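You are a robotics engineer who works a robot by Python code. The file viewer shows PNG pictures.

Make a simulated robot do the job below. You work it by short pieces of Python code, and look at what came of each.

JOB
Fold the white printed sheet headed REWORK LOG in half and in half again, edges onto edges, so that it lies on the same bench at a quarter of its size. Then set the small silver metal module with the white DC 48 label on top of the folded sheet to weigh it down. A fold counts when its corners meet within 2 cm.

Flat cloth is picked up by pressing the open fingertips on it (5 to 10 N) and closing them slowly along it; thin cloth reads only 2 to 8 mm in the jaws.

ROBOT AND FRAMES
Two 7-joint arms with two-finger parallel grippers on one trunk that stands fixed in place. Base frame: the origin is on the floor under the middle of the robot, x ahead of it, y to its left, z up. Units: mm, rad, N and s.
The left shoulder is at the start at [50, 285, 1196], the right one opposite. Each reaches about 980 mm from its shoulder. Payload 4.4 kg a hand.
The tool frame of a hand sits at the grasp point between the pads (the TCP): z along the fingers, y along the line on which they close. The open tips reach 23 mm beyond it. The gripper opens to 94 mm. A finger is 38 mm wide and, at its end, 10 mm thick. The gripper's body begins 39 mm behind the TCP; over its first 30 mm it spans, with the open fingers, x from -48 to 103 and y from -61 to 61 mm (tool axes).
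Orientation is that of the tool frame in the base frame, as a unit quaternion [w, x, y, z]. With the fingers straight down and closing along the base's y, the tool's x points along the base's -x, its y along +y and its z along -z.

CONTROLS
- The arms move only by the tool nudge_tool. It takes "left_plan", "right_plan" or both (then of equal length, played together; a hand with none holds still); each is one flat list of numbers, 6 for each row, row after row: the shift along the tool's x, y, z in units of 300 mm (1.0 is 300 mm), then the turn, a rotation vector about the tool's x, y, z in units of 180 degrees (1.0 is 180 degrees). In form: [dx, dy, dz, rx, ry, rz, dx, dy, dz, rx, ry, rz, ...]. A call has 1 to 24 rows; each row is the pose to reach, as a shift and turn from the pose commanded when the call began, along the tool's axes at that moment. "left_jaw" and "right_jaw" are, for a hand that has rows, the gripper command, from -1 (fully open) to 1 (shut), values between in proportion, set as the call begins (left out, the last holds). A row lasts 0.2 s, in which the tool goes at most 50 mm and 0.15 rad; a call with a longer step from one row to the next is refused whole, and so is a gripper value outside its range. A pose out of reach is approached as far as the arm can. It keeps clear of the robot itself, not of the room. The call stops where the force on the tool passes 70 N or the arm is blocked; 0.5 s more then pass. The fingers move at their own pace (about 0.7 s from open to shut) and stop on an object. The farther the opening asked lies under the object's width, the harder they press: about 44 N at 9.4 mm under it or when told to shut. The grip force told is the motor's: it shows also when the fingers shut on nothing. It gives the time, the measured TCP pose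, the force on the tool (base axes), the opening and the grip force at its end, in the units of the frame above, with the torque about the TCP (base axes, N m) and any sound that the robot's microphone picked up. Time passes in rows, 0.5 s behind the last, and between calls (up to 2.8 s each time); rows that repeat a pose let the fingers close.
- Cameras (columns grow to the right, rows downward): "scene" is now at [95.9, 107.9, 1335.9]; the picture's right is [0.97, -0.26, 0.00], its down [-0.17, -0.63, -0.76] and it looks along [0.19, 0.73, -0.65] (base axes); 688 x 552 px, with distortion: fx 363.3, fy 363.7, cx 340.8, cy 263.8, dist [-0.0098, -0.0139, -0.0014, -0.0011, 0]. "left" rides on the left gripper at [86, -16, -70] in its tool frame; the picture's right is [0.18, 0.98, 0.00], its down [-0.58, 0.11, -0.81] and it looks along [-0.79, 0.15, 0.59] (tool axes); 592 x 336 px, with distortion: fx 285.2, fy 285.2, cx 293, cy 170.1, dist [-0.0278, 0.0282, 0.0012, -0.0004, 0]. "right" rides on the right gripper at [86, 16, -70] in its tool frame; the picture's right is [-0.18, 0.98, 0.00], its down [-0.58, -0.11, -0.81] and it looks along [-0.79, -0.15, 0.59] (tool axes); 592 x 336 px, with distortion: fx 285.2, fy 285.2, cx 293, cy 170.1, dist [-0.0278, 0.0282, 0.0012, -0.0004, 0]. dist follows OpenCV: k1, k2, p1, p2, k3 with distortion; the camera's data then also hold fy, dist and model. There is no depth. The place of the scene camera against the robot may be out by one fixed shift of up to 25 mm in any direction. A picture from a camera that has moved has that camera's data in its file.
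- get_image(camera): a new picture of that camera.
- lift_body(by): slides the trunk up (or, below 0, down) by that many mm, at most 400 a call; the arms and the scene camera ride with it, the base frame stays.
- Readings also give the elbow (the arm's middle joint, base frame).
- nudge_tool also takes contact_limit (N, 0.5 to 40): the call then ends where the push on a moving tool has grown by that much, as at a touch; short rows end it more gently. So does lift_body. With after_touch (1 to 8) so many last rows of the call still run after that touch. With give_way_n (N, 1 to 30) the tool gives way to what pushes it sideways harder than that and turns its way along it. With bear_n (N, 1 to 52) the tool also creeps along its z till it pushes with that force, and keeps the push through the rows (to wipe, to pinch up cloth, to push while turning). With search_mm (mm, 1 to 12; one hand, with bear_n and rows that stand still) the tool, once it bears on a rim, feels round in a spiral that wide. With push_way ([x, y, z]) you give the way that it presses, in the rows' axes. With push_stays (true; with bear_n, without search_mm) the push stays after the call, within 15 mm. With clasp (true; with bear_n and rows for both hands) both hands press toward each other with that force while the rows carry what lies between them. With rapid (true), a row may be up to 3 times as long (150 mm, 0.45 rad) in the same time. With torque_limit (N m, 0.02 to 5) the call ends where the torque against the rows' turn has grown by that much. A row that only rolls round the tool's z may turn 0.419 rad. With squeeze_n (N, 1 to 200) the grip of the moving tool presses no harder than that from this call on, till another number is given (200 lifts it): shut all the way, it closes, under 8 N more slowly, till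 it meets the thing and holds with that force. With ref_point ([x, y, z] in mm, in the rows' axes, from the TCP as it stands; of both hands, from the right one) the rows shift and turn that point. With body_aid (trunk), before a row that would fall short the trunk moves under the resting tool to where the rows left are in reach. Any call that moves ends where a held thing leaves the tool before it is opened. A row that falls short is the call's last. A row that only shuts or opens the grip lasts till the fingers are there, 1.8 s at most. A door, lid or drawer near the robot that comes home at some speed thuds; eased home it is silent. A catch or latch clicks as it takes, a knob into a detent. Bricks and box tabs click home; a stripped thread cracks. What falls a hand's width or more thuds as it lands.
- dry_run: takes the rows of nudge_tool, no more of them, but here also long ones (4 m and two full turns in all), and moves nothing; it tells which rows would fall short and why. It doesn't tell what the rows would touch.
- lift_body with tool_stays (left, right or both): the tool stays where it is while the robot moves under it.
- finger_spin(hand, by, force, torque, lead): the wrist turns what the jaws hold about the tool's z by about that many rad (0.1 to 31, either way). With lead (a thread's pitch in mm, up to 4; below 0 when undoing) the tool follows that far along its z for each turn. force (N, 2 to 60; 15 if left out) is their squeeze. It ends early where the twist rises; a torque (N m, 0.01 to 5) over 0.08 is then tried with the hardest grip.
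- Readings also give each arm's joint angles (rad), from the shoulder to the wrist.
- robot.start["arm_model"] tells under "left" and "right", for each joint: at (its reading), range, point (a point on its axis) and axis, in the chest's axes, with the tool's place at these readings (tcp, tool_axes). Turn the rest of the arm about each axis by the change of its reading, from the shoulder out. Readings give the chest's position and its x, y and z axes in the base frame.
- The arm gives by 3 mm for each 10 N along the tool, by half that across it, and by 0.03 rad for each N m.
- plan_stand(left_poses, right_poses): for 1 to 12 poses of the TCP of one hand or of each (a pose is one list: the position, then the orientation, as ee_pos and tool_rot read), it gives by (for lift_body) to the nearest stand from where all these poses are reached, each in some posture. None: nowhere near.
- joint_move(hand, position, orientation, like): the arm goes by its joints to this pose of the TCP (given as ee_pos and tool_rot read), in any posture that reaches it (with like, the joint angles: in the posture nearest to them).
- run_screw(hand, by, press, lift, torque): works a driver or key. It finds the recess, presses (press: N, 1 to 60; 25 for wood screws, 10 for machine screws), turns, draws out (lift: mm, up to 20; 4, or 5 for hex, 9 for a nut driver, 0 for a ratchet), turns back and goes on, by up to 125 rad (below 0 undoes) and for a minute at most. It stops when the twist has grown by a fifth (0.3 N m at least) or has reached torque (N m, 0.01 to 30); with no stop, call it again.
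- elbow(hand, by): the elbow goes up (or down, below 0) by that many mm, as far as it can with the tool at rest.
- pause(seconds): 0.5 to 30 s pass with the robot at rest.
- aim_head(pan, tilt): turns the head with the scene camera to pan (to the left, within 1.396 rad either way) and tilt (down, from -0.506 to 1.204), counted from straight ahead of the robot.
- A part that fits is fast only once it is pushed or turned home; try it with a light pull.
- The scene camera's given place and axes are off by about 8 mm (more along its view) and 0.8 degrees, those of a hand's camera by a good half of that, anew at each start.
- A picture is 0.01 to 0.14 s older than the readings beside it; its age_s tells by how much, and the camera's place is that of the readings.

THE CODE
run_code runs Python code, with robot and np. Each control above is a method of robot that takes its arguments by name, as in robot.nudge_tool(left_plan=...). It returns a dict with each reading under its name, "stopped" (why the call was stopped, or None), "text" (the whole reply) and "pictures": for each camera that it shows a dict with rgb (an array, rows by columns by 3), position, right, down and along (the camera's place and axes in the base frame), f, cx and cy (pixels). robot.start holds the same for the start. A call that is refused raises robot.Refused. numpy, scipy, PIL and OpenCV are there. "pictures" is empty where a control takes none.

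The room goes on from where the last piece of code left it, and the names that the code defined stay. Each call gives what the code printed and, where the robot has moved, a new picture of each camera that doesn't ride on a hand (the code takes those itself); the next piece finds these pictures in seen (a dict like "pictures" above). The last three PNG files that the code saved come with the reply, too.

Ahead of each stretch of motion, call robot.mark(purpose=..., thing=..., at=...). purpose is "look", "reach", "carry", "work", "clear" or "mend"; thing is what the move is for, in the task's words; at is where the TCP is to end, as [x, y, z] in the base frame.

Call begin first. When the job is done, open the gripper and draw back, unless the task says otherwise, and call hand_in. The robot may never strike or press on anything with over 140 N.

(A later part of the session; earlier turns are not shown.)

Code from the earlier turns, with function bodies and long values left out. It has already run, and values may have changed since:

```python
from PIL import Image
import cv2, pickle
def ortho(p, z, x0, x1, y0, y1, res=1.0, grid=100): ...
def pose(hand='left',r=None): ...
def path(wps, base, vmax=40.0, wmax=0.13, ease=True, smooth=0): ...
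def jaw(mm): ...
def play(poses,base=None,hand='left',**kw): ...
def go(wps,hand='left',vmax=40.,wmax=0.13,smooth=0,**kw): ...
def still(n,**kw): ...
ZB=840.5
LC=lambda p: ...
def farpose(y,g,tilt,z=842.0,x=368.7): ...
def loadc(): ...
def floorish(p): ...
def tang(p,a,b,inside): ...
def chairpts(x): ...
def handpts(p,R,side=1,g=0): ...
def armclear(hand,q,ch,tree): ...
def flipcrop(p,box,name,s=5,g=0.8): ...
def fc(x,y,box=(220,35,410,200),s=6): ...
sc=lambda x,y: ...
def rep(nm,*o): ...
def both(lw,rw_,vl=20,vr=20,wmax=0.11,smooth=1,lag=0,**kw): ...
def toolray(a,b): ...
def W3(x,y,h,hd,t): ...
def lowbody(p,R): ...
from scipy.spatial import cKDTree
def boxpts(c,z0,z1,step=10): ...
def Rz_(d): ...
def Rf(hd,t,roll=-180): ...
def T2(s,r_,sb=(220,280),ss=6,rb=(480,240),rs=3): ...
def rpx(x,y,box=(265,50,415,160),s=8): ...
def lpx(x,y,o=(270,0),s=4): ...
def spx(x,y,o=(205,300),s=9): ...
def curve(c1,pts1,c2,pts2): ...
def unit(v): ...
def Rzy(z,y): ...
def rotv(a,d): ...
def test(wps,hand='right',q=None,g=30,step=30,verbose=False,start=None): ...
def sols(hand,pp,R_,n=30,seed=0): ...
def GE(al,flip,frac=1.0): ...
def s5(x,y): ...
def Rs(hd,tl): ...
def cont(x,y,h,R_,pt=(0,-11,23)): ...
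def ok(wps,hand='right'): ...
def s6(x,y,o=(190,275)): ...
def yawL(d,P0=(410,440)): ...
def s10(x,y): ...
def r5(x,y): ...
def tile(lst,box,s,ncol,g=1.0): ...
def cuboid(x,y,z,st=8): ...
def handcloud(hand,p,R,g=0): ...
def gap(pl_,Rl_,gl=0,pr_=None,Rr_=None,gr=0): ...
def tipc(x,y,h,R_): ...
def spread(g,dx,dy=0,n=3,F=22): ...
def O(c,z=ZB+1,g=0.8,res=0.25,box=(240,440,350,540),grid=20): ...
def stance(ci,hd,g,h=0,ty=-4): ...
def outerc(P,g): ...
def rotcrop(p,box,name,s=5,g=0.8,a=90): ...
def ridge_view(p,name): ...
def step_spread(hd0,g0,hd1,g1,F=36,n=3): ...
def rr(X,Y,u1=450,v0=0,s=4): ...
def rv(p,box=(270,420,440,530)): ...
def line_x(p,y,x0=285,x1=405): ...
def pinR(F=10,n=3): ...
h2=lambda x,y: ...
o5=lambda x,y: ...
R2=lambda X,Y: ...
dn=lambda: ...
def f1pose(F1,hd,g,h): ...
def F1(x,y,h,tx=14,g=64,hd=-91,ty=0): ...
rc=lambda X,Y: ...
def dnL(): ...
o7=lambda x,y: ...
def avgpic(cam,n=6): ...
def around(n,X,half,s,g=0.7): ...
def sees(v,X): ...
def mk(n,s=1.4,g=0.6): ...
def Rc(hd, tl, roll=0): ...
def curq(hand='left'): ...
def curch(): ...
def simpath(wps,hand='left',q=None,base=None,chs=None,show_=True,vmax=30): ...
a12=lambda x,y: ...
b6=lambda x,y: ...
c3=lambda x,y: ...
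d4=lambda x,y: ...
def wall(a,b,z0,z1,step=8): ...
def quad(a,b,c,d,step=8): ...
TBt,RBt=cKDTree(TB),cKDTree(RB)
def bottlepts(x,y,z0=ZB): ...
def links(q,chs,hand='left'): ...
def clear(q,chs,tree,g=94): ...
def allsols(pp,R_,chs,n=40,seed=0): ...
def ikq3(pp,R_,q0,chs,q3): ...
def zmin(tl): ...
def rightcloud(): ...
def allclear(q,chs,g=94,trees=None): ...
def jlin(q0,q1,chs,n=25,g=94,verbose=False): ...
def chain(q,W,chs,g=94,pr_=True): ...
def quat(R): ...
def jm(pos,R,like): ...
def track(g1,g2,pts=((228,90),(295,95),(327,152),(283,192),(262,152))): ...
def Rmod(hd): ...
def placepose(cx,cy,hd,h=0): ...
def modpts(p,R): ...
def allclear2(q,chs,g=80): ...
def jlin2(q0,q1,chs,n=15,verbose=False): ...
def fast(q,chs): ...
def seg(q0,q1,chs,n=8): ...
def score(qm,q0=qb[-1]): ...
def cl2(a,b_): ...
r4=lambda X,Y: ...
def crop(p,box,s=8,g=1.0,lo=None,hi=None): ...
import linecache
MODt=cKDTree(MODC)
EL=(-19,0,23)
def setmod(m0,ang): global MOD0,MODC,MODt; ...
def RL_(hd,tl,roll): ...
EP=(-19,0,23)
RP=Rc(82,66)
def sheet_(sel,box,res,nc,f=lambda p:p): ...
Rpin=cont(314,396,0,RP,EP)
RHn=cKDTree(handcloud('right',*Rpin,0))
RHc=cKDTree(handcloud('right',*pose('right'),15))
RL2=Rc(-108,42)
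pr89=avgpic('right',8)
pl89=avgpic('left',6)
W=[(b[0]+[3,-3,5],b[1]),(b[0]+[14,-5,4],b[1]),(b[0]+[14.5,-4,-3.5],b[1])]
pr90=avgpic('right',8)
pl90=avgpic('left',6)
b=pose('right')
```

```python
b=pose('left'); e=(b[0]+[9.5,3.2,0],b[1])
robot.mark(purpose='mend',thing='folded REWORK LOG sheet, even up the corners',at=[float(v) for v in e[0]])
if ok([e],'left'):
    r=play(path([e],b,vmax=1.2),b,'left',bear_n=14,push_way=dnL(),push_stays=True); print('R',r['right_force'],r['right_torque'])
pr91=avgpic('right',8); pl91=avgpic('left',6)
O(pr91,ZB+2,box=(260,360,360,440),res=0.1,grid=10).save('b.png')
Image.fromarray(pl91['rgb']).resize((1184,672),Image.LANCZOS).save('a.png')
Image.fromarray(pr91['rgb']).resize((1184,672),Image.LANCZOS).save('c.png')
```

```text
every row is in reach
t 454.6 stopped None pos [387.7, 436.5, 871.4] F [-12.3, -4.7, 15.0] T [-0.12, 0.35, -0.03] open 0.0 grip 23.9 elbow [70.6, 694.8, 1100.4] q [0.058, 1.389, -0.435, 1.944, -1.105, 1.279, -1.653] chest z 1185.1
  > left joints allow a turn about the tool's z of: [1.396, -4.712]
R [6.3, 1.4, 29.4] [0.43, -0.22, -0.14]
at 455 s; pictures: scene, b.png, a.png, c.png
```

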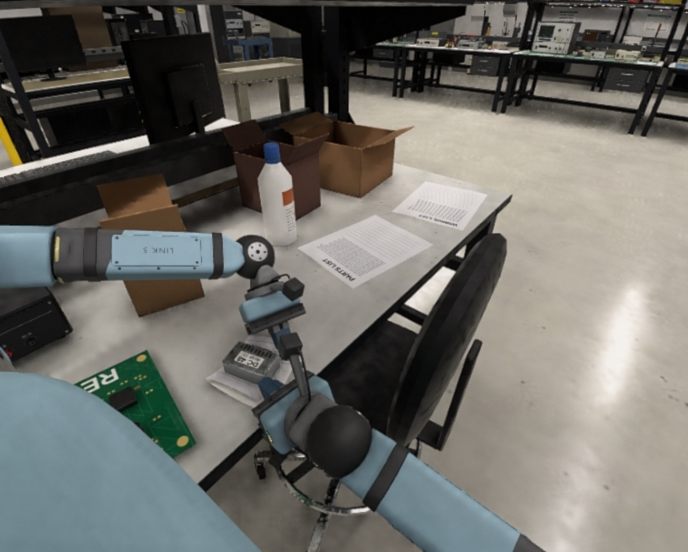

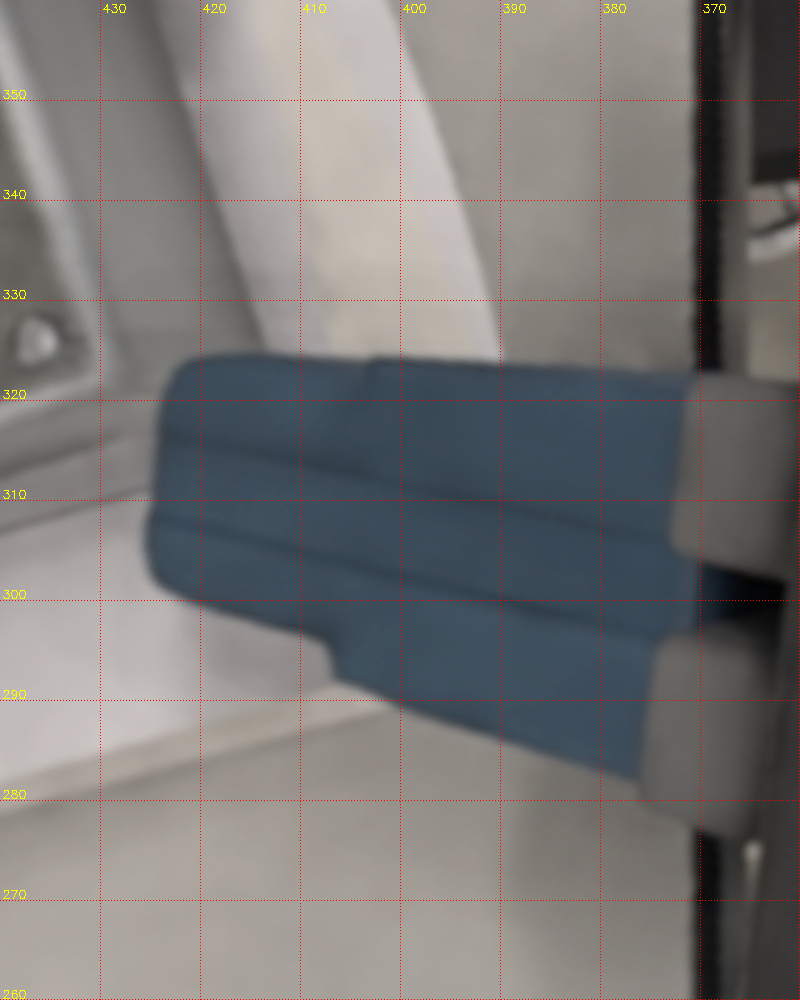

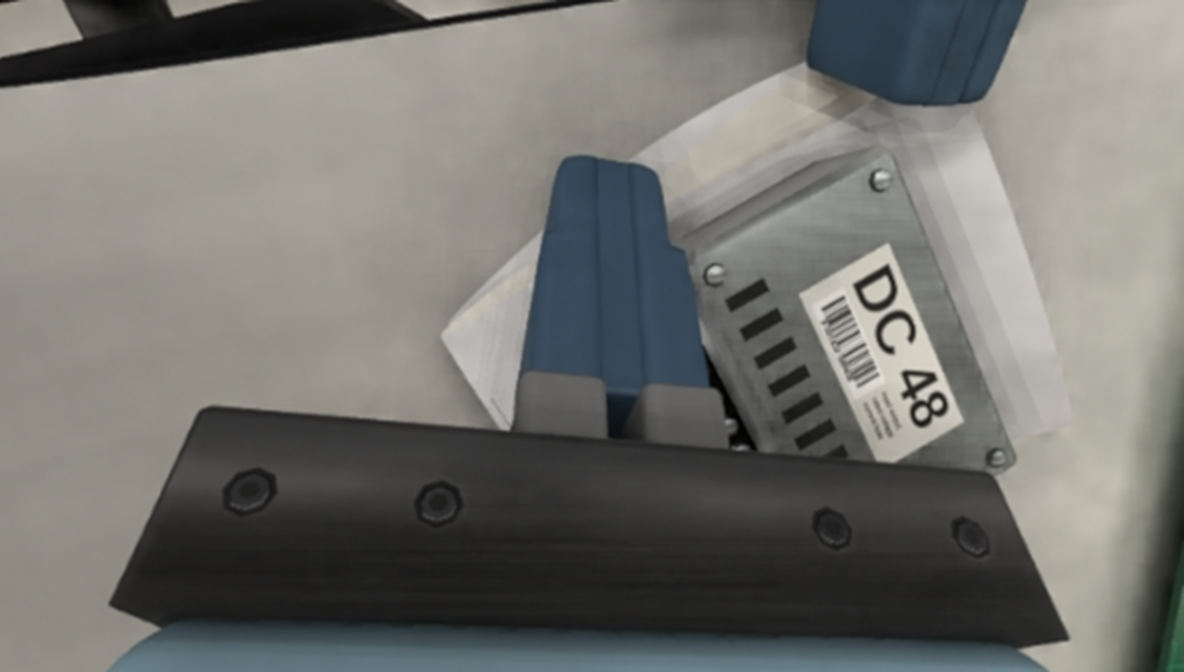

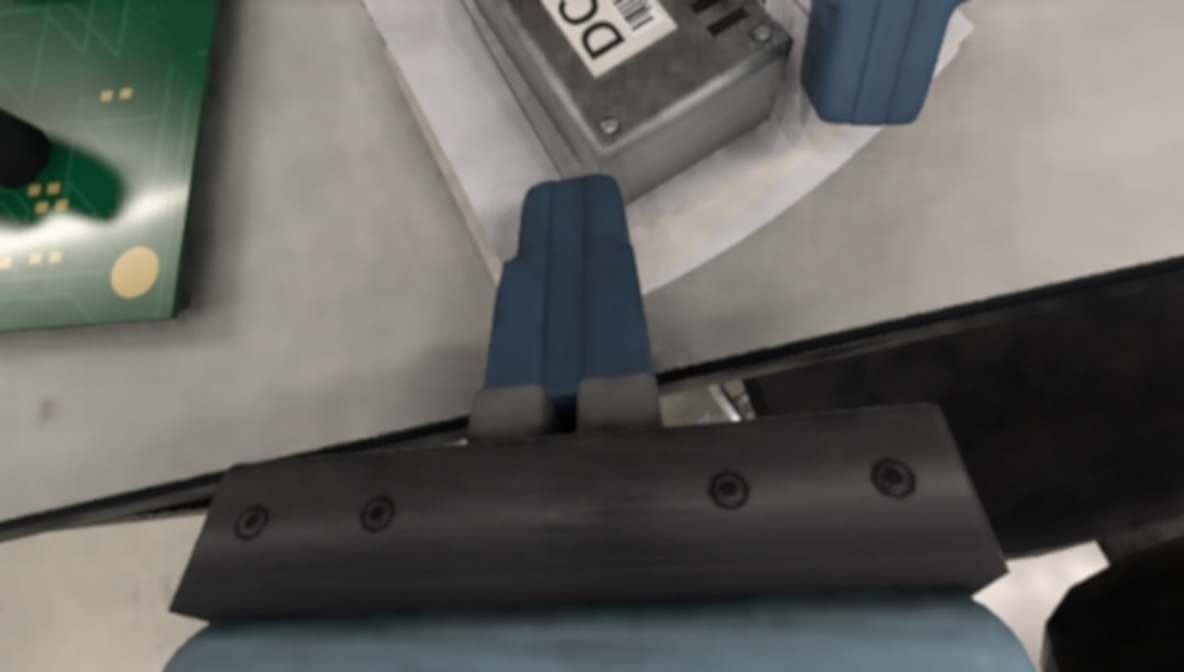

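```python
ps91=avgpic('scene',8)
crop(ps91,(195,325,315,420),9,lo=60,hi=230).save('a.png')
ims=[O(LC(p),ZB+2,box=(320,430,380,480),res=0.17,grid=10) for p in (pl90,pl91)]
w,h=ims[0].size; T=Image.new('RGB',(w*2,h))
for i,im in enumerate(ims): T.paste(im,(i*w,0))
T.save('b.png')
ims=[O(p,ZB+2,box=(245,425,380,500),res=0.2,grid=10) for p in (pr90,pr91)]
w,h=ims[0].size; T=Image.new('RGB',(w*2,h))
for i,im in enumerate(ims): T.paste(im,(i*w,0))
T.save('c.png')
```

```text
at 455 s; pictures: a.png, b.png, c.png
```

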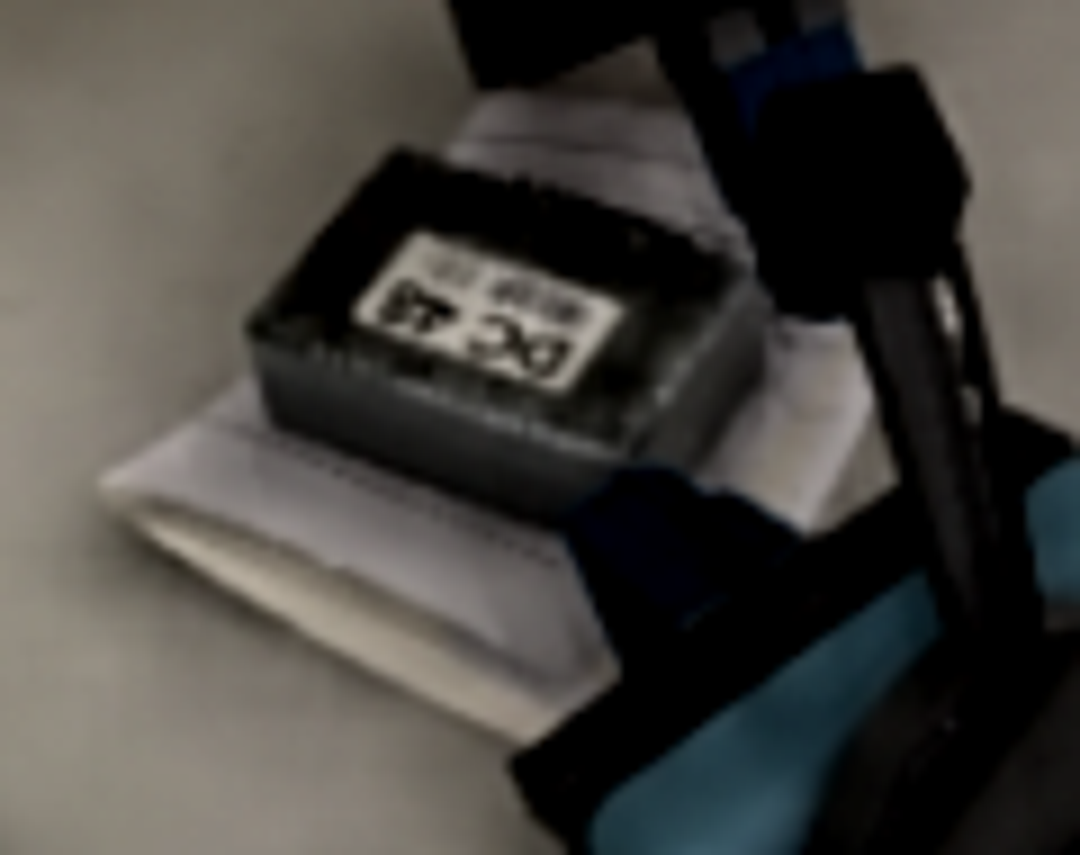

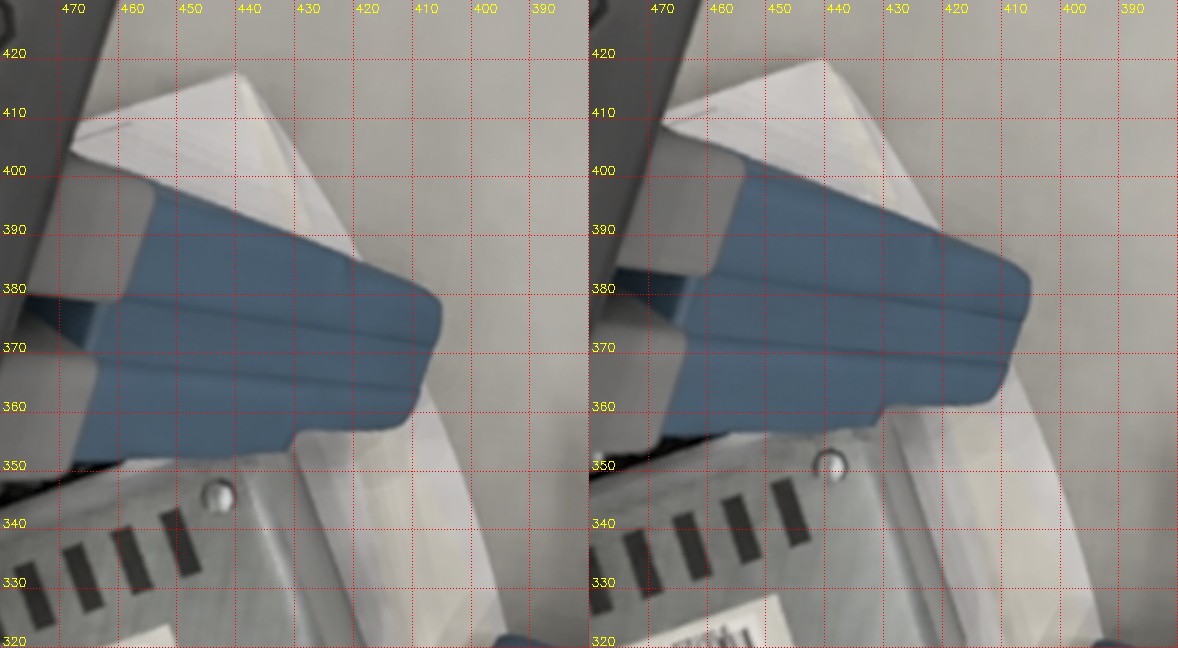

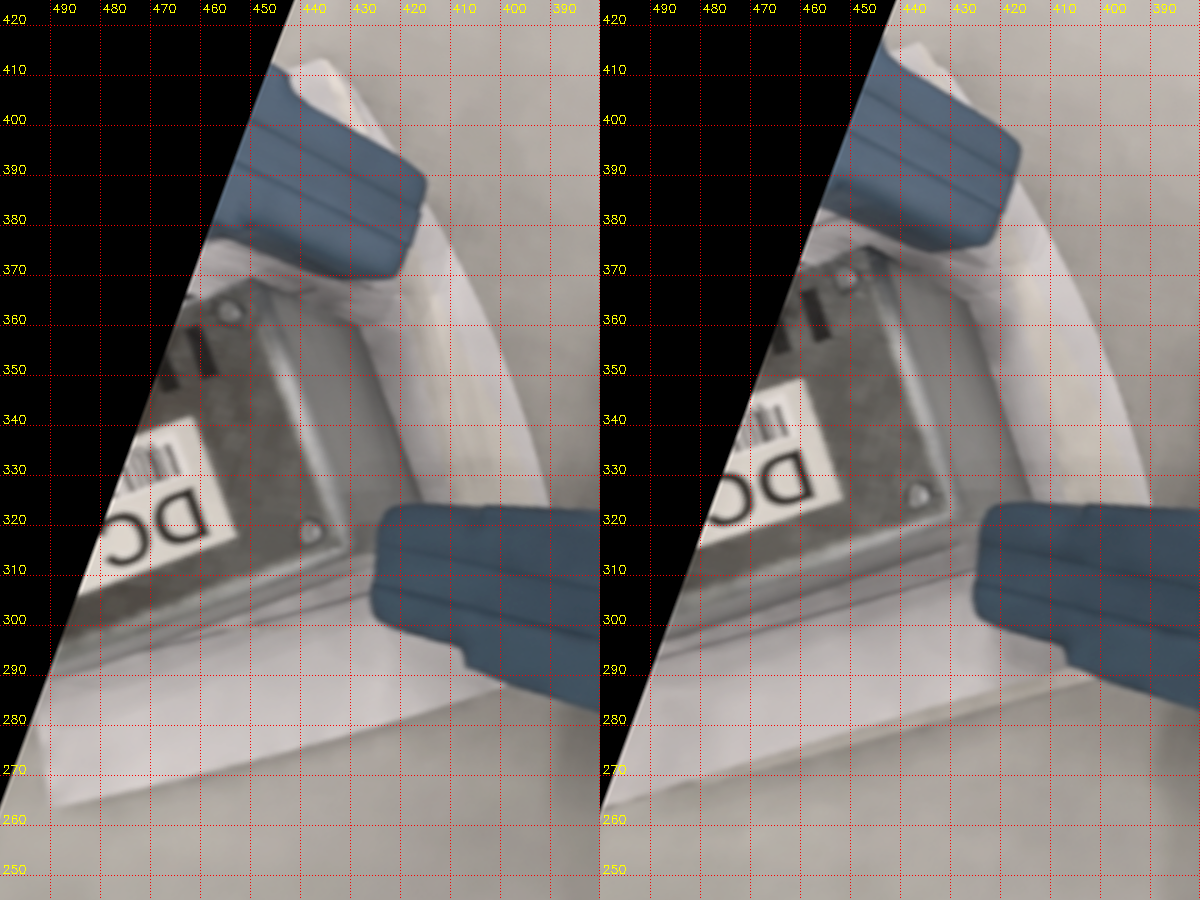

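```python
b=pose('left')
W=[(b[0]+[-1.5,-0.5,7],b[1]),(b[0]+[2,0,26],b[1])]
robot.mark(purpose='mend',thing='folded REWORK LOG sheet, even up the corners',at=[float(v) for v in W[-1][0]])
if ok(W,'left'):
    r=go(W,'left',vmax=7); print('R',r['right_force'],r['right_torque'])
pr92=avgpic('right',8); pl92=avgpic('left',6); ps92=avgpic('scene',8)
crop(ps92,(195,325,315,420),9,lo=60,hi=230).save('a.png')
O(pr92,ZB+2,box=(245,425,380,500),res=0.2,grid=10).save('b.png')
Image.fromarray(pl92['rgb']).resize((1184,672),Image.LANCZOS).save('c.png')
b=pose('left'); print('left contact',b[0]+b[1]@np.array(EL,float))
```

```text
every row is in reach
t 456.1 stopped None pos [391.2, 436.8, 893.6] F [0.6, -0.4, 0.3] T [0.04, -0.04, 0.03] open 0.0 grip 23.2 elbow [72.6, 698.5, 1112.8] q [0.07, 1.424, -0.412, 1.969, -1.079, 1.281, -1.632] chest z 1183.8
  > left joints allow a turn about the tool's z of: [1.396, -4.538]
R [4.4, -1.1, 30.5] [0.35, -0.1, -0.05]
left contact [390.9 435.4 863.8]
at 456 s; pictures: scene, a.png, b.png, c.png
```

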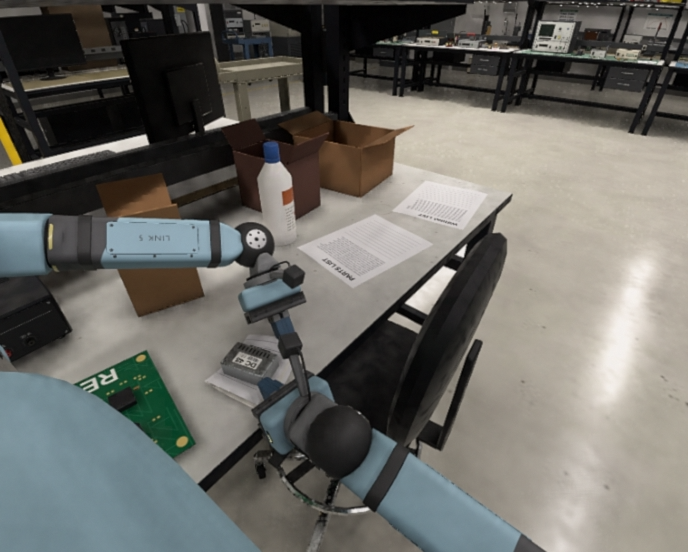

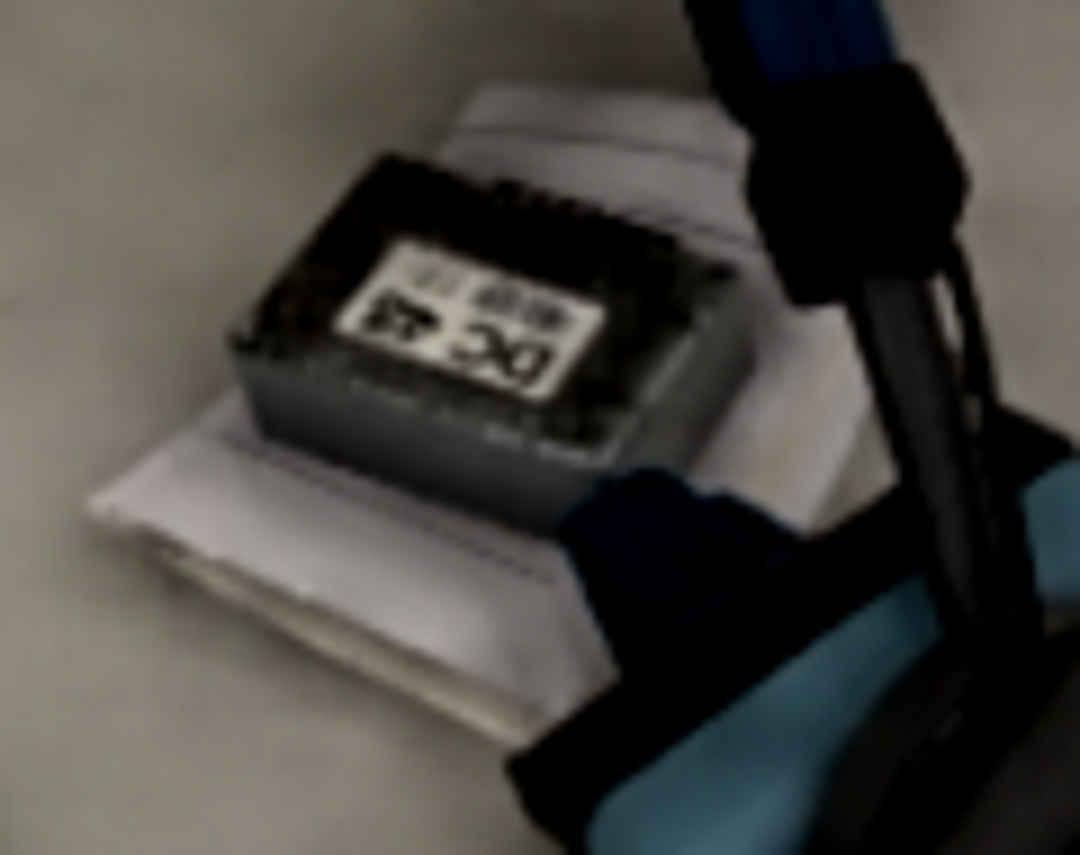

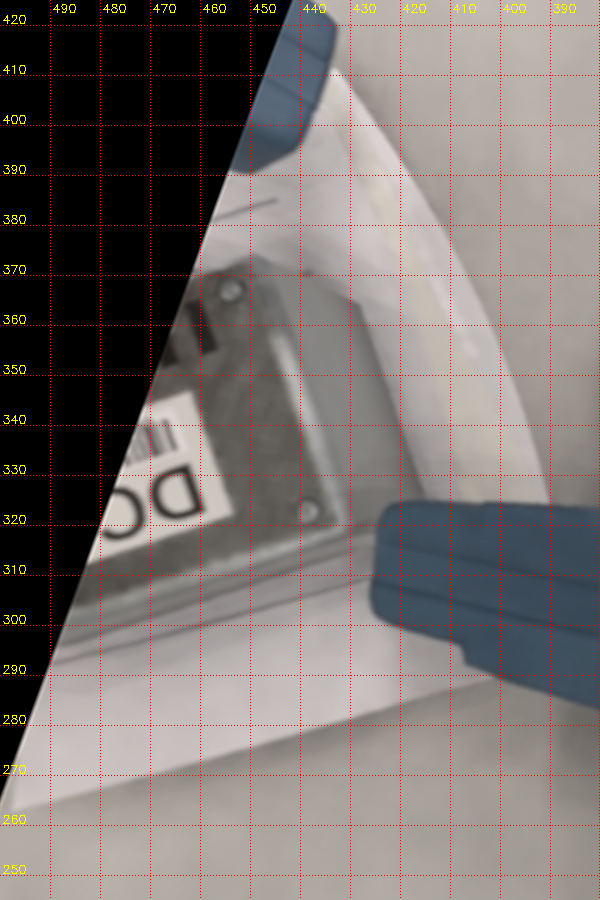

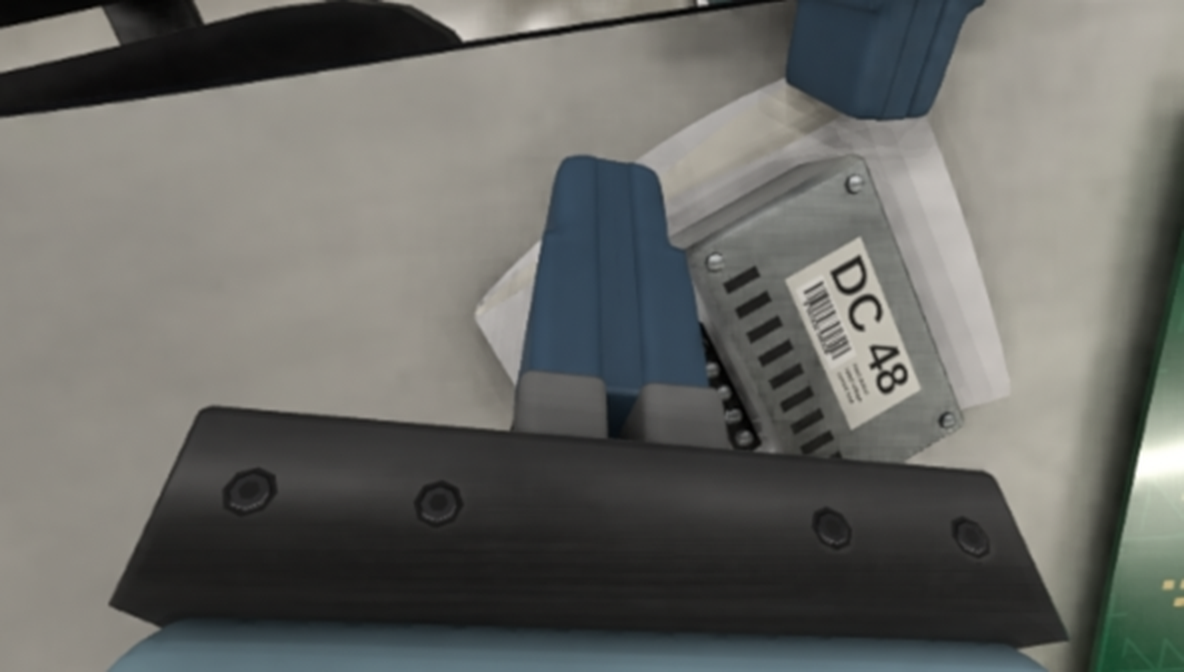

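```python
b=pose('right')
robot.mark(purpose='clear',thing='folded REWORK LOG sheet',at=[float(v) for v in b[0]+[-12,-14,22]])
p1=[(b[0]+[0,0,7],b[1]),(b[0]+[0,-0.5,14],b[1]),(b[0]+[0,-3,21],b[1]),(b[0]+[0,-7,28],b[1])]
r=play(p1,b,'right')
b=pose('right')
r=go([(b[0]+[-12,-7,6],b[1])],'right',vmax=6,right_jaw=jaw(70))
pr93=avgpic('right',12); pl93=avgpic('left',12); ps93=avgpic('scene',8)
crop(ps93,(195,325,315,420),9,lo=60,hi=230).save('a.png')
O(pr93,ZB+2,box=(270,340,370,430),res=0.07,grid=5).save('b.png')
O(LC(pl93),ZB+2,box=(270,340,370,430),res=0.07,grid=5).save('c.png')
print(pr93['position'],pl93['position'])
```

```text
t 457.2 stopped None pos [313.0, 377.1, 881.3] F [-0.6, -0.3, 0.6] T [-0.01, -0.02, 0.02] open 0.0 grip 33.7 elbow [322.0, -159.8, 887.1] q [0.738, -0.25, -1.511, 1.536, -2.728, 0.681, 0.354] chest z 1184.9
  > right joints allow a turn about the tool's z of: [0.175, -4.014]
t 458.9 stopped None pos [300.8, 369.7, 887.9] F [-0.3, -0.3, 0.3] T [0.0, -0.01, 0.02] open 69.7 grip 0.1 elbow [315.8, -165.0, 879.4] q [0.721, -0.237, -1.511, 1.583, -2.754, 0.716, 0.367] chest z 1185.0
  > right joints allow a turn about the tool's z of: [0.175, -3.84]
[314.6 340.3 995. ] [ 402.8  417.1 1000.6]
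at 459 s; pictures: scene, a.png, b.png, c.png
```

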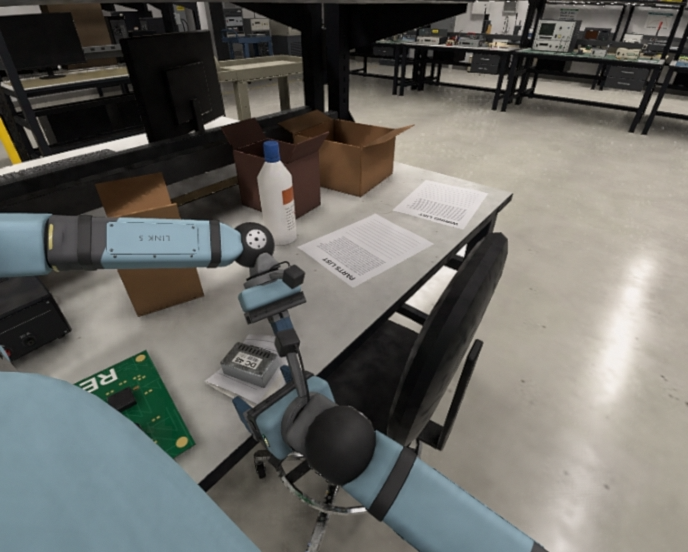

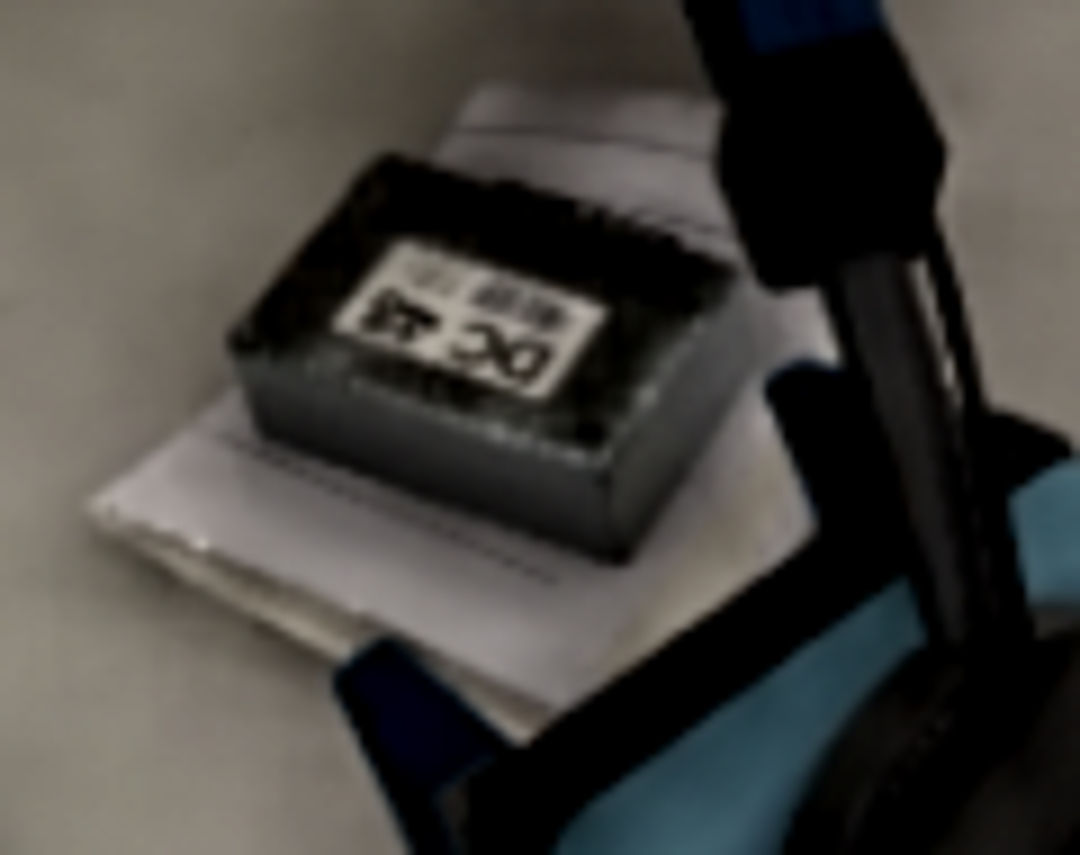

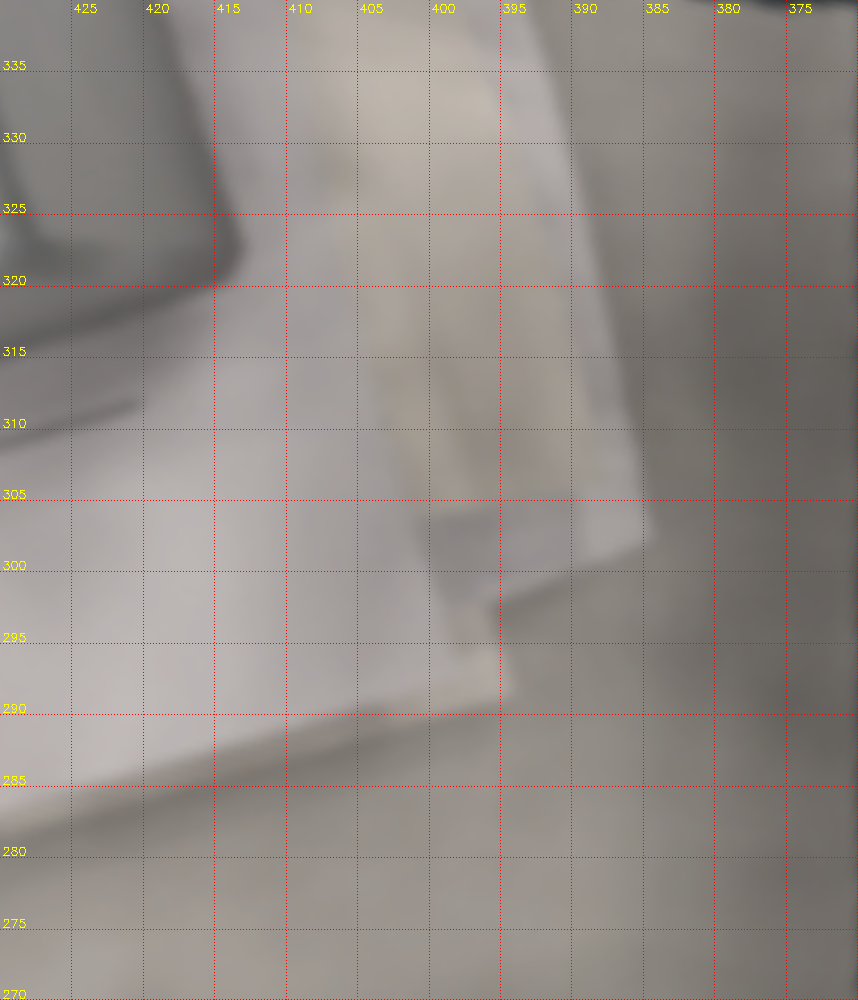

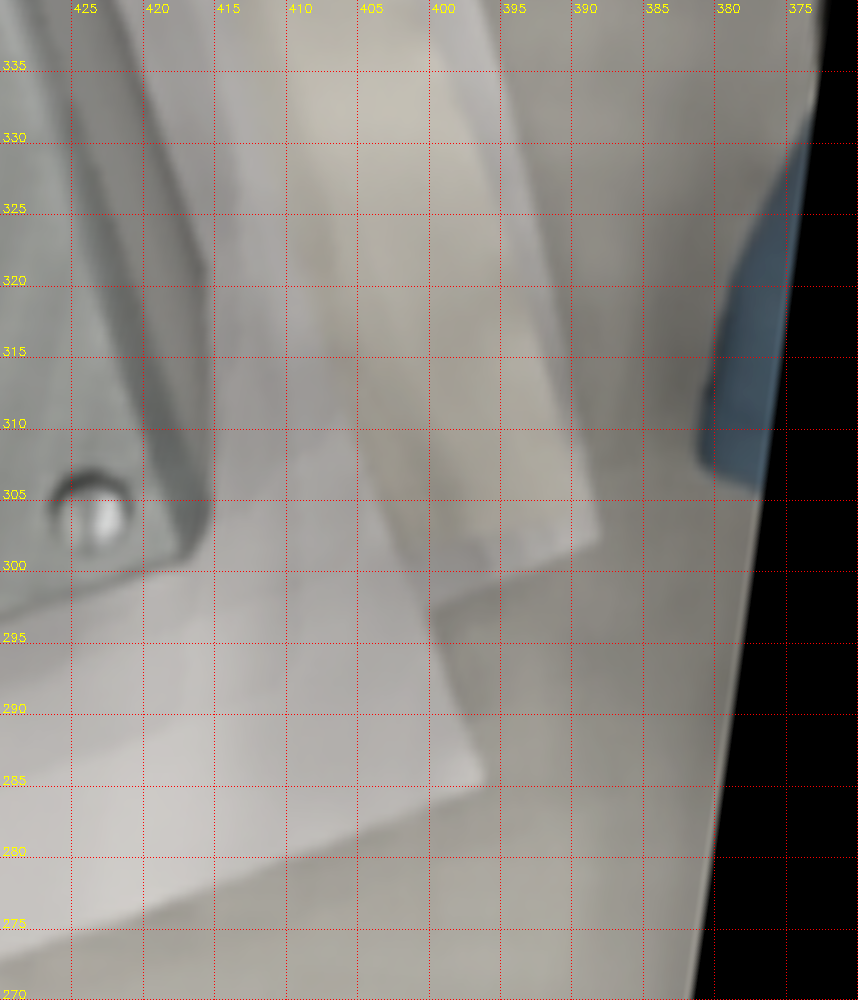

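```python
def En(c,box,res,lo,hi,grid=5):
    im=ortho(c,ZB+2,*box,res,0).astype(float); m=im.mean(2,keepdims=True); im=m+(im-m)*2.0
    im=(np.clip((im-lo)/(hi-lo),0,1)*255).astype('u1').copy(); x0,x1,y0,y1=box
    for gx in np.arange(np.ceil(x0/grid)*grid,x1,grid):
        r_=int(round((x1-gx)/res)); im[min(r_,im.shape[0]-1),::6]=(255,0,0); cv2.putText(im,str(int(gx)),(2,r_-2),0,0.4,(255,255,0),1)
    for gy in np.arange(np.ceil(y0/grid)*grid,y1,grid):
        c_=int(round((y1-gy)/res)); im[::6,min(c_,im.shape[1]-1)]=(255,0,0); cv2.putText(im,str(int(gy)),(c_+2,12),0,0.4,(255,255,0),1)
    return Image.fromarray(im)
pr94=avgpic('right',30); pl94=avgpic('left',30)
En(pr94,(278,318,378,412),0.045,110,175).save('a.png')
En(LC(pl94),(278,318,378,412),0.045,120,185).save('b.png')
Image.fromarray(pr94['rgb']).resize((1184,672),Image.LANCZOS).save('c.png')
```

```text
at 459 s; pictures: a.png, b.png, c.png
```

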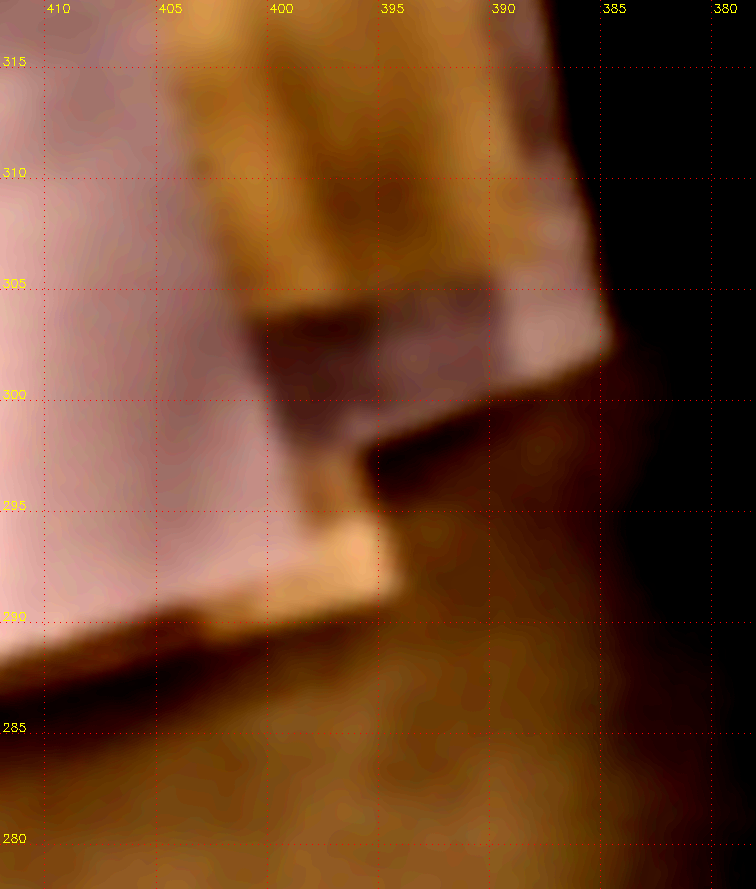

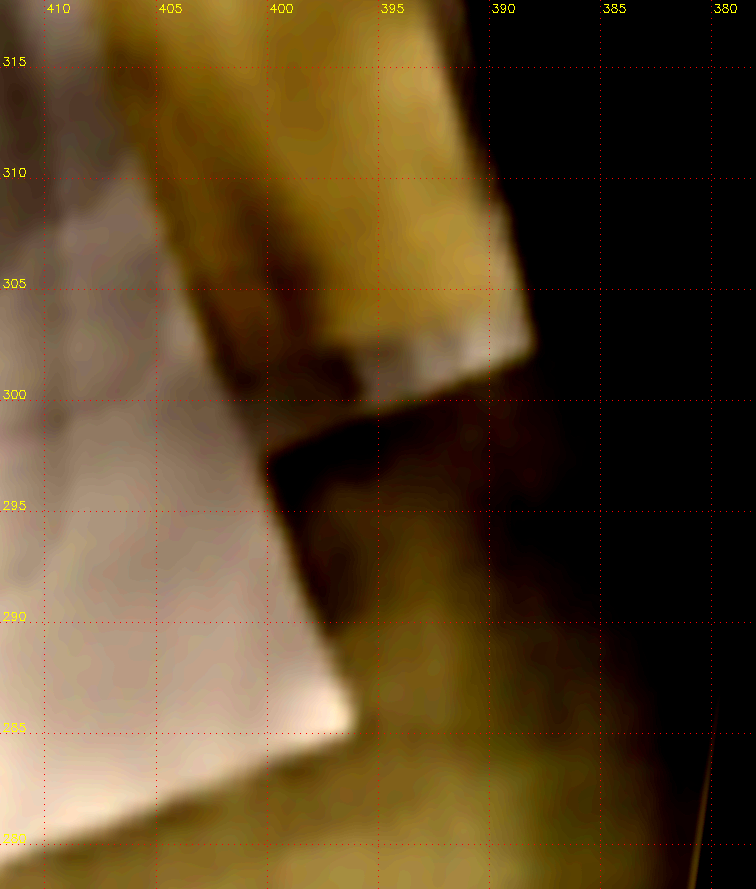

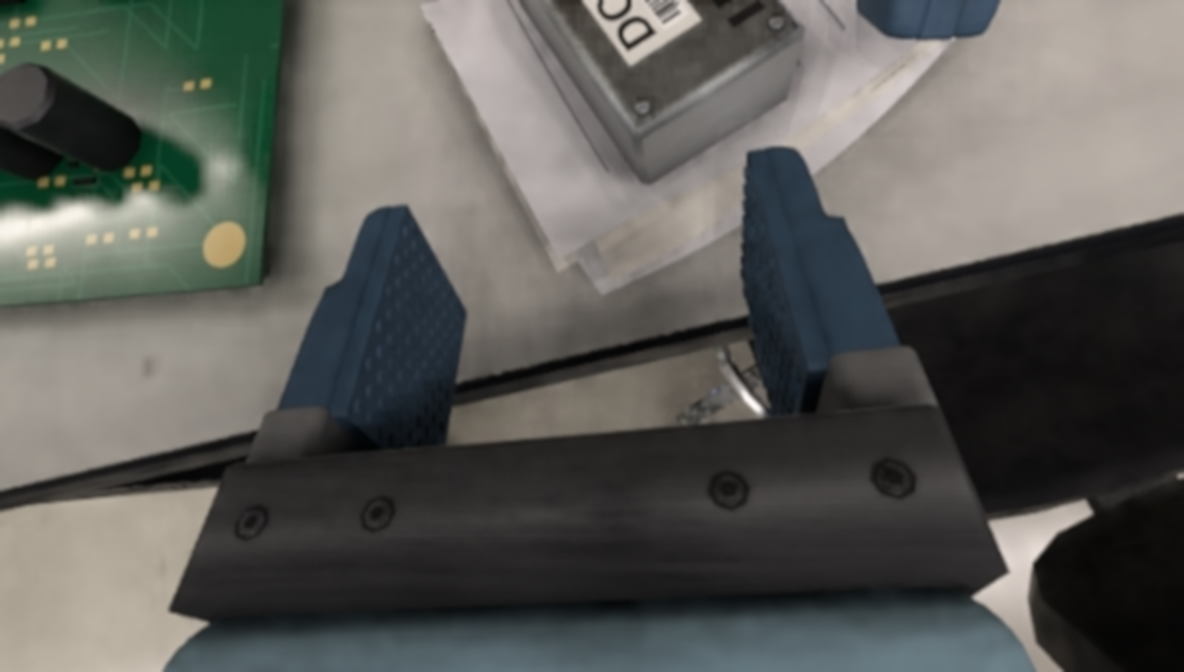

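```python
def cornerfit(pr,pl,cr,cl):
    # ortho readings (z=ZB+2) of right and left camera; B' on the bench ties the two cameras together
    L=LC(pl); 
    def rayo(p,xy): d=np.r_[xy,ZB+2]-p['position']; return d/np.linalg.norm(d)
    def at(p,xy,z): d=rayo(p,xy); return p['position']+d*(z-p['position'][2])/d[2]
    off=at(L,cl['Bp'],841.2)-at(pr,cr['Bp'],841.2); X={}
    for k in cr:
        if k in cl:
            A=np.zeros((3,3));b=np.zeros(3)
            for o,d in ((pr['position'],rayo(pr,cr[k])),(L['position']-off,rayo(L,cl[k]))):
                M=np.eye(3)-np.outer(d,d);A+=M;b+=M@o
            X[k]=np.linalg.solve(A,b)
        else: X[k]=at(pr,cr[k],841.)
    ks=list(X); print({k:v.round(1).tolist() for k,v in X.items()})
    print({a+'-'+b:(round(float(np.linalg.norm(X[a]-X[b])),1),round(float(np.linalg.norm((X[a]-X[b])[:2])),1)) for i,a in enumerate(ks) for b in ks[i+1:]})
cornerfit(pr94,pl94,dict(Ap=(291.1,393.9),At=(292.5,397.6),Bp=(302.1,384.1),Bt=(306.2,387.3)),dict(At=(284.9,395.8),Bp=(302.1,387.7),Bt=(303.8,389.3)))
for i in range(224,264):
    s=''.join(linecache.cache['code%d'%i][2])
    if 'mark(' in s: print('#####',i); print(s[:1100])
```

```text
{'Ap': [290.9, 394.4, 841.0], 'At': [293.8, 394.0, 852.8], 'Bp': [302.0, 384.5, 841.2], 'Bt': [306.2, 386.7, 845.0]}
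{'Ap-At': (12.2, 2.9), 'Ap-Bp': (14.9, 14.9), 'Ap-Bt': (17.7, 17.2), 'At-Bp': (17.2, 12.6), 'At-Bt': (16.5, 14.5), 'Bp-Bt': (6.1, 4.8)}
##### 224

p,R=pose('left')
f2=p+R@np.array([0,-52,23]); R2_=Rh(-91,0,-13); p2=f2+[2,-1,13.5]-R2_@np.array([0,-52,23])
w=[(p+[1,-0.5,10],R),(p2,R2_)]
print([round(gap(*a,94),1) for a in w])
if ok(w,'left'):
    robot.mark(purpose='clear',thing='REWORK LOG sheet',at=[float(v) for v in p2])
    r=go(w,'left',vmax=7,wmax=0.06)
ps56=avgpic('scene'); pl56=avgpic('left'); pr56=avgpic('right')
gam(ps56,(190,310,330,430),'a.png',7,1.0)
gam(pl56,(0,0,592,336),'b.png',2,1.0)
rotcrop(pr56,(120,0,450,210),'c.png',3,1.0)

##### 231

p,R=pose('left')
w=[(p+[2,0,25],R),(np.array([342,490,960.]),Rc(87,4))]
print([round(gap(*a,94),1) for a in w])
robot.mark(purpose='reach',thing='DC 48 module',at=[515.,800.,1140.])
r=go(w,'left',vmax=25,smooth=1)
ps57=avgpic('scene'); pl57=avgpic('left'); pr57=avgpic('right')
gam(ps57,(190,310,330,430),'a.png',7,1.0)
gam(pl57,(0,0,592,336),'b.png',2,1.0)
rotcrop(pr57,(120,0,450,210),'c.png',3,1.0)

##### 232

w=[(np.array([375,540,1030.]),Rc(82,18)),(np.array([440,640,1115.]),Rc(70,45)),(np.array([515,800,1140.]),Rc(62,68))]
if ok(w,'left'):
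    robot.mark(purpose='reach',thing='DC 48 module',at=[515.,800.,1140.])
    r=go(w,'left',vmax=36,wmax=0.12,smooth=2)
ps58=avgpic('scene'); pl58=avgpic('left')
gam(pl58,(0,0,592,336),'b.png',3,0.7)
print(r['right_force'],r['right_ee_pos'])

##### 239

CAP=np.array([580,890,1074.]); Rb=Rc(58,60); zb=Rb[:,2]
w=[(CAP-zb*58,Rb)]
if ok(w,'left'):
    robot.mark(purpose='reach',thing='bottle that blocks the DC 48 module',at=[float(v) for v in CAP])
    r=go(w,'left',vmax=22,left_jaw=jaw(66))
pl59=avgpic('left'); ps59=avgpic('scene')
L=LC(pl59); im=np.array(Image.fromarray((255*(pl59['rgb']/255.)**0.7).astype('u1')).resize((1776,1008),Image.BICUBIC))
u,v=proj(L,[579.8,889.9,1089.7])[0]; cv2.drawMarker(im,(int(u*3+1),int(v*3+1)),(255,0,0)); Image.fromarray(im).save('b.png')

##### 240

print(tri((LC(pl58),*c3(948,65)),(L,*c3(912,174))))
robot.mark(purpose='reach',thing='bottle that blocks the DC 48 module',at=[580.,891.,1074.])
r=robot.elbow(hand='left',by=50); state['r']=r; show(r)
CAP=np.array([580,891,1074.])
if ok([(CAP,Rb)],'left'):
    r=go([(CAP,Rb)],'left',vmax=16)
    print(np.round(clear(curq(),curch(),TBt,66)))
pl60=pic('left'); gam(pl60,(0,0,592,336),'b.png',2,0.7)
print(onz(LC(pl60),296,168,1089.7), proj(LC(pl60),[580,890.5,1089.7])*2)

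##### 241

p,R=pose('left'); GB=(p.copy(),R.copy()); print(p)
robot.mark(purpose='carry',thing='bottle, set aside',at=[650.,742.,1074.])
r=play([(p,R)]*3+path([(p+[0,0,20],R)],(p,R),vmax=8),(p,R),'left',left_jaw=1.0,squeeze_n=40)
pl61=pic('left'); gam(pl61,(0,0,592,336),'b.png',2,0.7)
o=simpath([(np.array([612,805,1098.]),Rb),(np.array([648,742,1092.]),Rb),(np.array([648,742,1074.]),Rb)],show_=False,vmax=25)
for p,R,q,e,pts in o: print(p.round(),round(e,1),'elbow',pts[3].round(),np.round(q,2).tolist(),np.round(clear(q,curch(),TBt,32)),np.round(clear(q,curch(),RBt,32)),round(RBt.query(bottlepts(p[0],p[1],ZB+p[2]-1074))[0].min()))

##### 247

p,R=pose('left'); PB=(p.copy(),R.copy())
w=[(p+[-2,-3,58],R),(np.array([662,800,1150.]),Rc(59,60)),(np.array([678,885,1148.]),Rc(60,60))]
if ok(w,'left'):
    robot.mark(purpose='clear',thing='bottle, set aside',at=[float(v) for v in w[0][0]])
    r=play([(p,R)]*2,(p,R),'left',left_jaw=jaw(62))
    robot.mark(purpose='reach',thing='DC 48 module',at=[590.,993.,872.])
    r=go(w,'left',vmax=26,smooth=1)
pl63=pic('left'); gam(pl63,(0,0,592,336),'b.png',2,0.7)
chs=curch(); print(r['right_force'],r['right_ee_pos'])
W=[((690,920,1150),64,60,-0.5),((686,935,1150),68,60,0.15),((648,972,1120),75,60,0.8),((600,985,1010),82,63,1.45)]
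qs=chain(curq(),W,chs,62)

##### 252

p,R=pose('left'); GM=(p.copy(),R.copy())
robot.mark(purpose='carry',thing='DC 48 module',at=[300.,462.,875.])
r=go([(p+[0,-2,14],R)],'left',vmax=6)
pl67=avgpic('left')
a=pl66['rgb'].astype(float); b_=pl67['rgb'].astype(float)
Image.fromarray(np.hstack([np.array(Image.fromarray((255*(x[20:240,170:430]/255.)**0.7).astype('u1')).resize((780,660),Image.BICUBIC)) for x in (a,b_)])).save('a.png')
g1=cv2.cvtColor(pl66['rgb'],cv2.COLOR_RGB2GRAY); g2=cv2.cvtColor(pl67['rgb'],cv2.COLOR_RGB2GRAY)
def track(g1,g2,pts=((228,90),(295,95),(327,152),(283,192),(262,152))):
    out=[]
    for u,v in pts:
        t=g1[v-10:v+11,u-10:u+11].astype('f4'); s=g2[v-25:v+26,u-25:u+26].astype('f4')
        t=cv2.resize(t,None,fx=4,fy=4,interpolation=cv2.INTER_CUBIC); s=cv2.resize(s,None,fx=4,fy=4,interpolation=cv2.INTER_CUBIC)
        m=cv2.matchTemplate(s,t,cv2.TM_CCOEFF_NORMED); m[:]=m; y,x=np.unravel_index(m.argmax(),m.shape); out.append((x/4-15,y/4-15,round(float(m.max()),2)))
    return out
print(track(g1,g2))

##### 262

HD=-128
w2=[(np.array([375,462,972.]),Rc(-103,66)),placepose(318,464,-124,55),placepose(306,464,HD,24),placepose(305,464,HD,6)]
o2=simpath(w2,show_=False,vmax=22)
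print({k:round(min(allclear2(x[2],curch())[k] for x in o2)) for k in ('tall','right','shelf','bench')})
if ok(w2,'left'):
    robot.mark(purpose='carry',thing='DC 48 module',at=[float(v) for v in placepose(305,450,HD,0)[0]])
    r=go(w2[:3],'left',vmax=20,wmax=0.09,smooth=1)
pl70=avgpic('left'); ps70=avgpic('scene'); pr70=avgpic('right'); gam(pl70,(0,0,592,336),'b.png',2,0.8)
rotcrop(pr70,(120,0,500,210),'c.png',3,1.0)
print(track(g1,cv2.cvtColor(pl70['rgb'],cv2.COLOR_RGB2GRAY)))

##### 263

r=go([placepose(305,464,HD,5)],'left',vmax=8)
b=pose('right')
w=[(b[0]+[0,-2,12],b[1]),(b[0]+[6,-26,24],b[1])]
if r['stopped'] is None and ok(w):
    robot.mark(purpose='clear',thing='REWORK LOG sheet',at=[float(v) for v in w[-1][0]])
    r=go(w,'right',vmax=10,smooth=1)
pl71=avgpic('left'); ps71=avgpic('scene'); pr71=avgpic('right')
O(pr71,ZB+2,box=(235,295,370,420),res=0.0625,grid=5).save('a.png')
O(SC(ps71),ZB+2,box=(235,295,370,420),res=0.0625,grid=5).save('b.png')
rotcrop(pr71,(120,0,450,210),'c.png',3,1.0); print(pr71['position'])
at 459 s; pictures: none, as the robot has not moved
```

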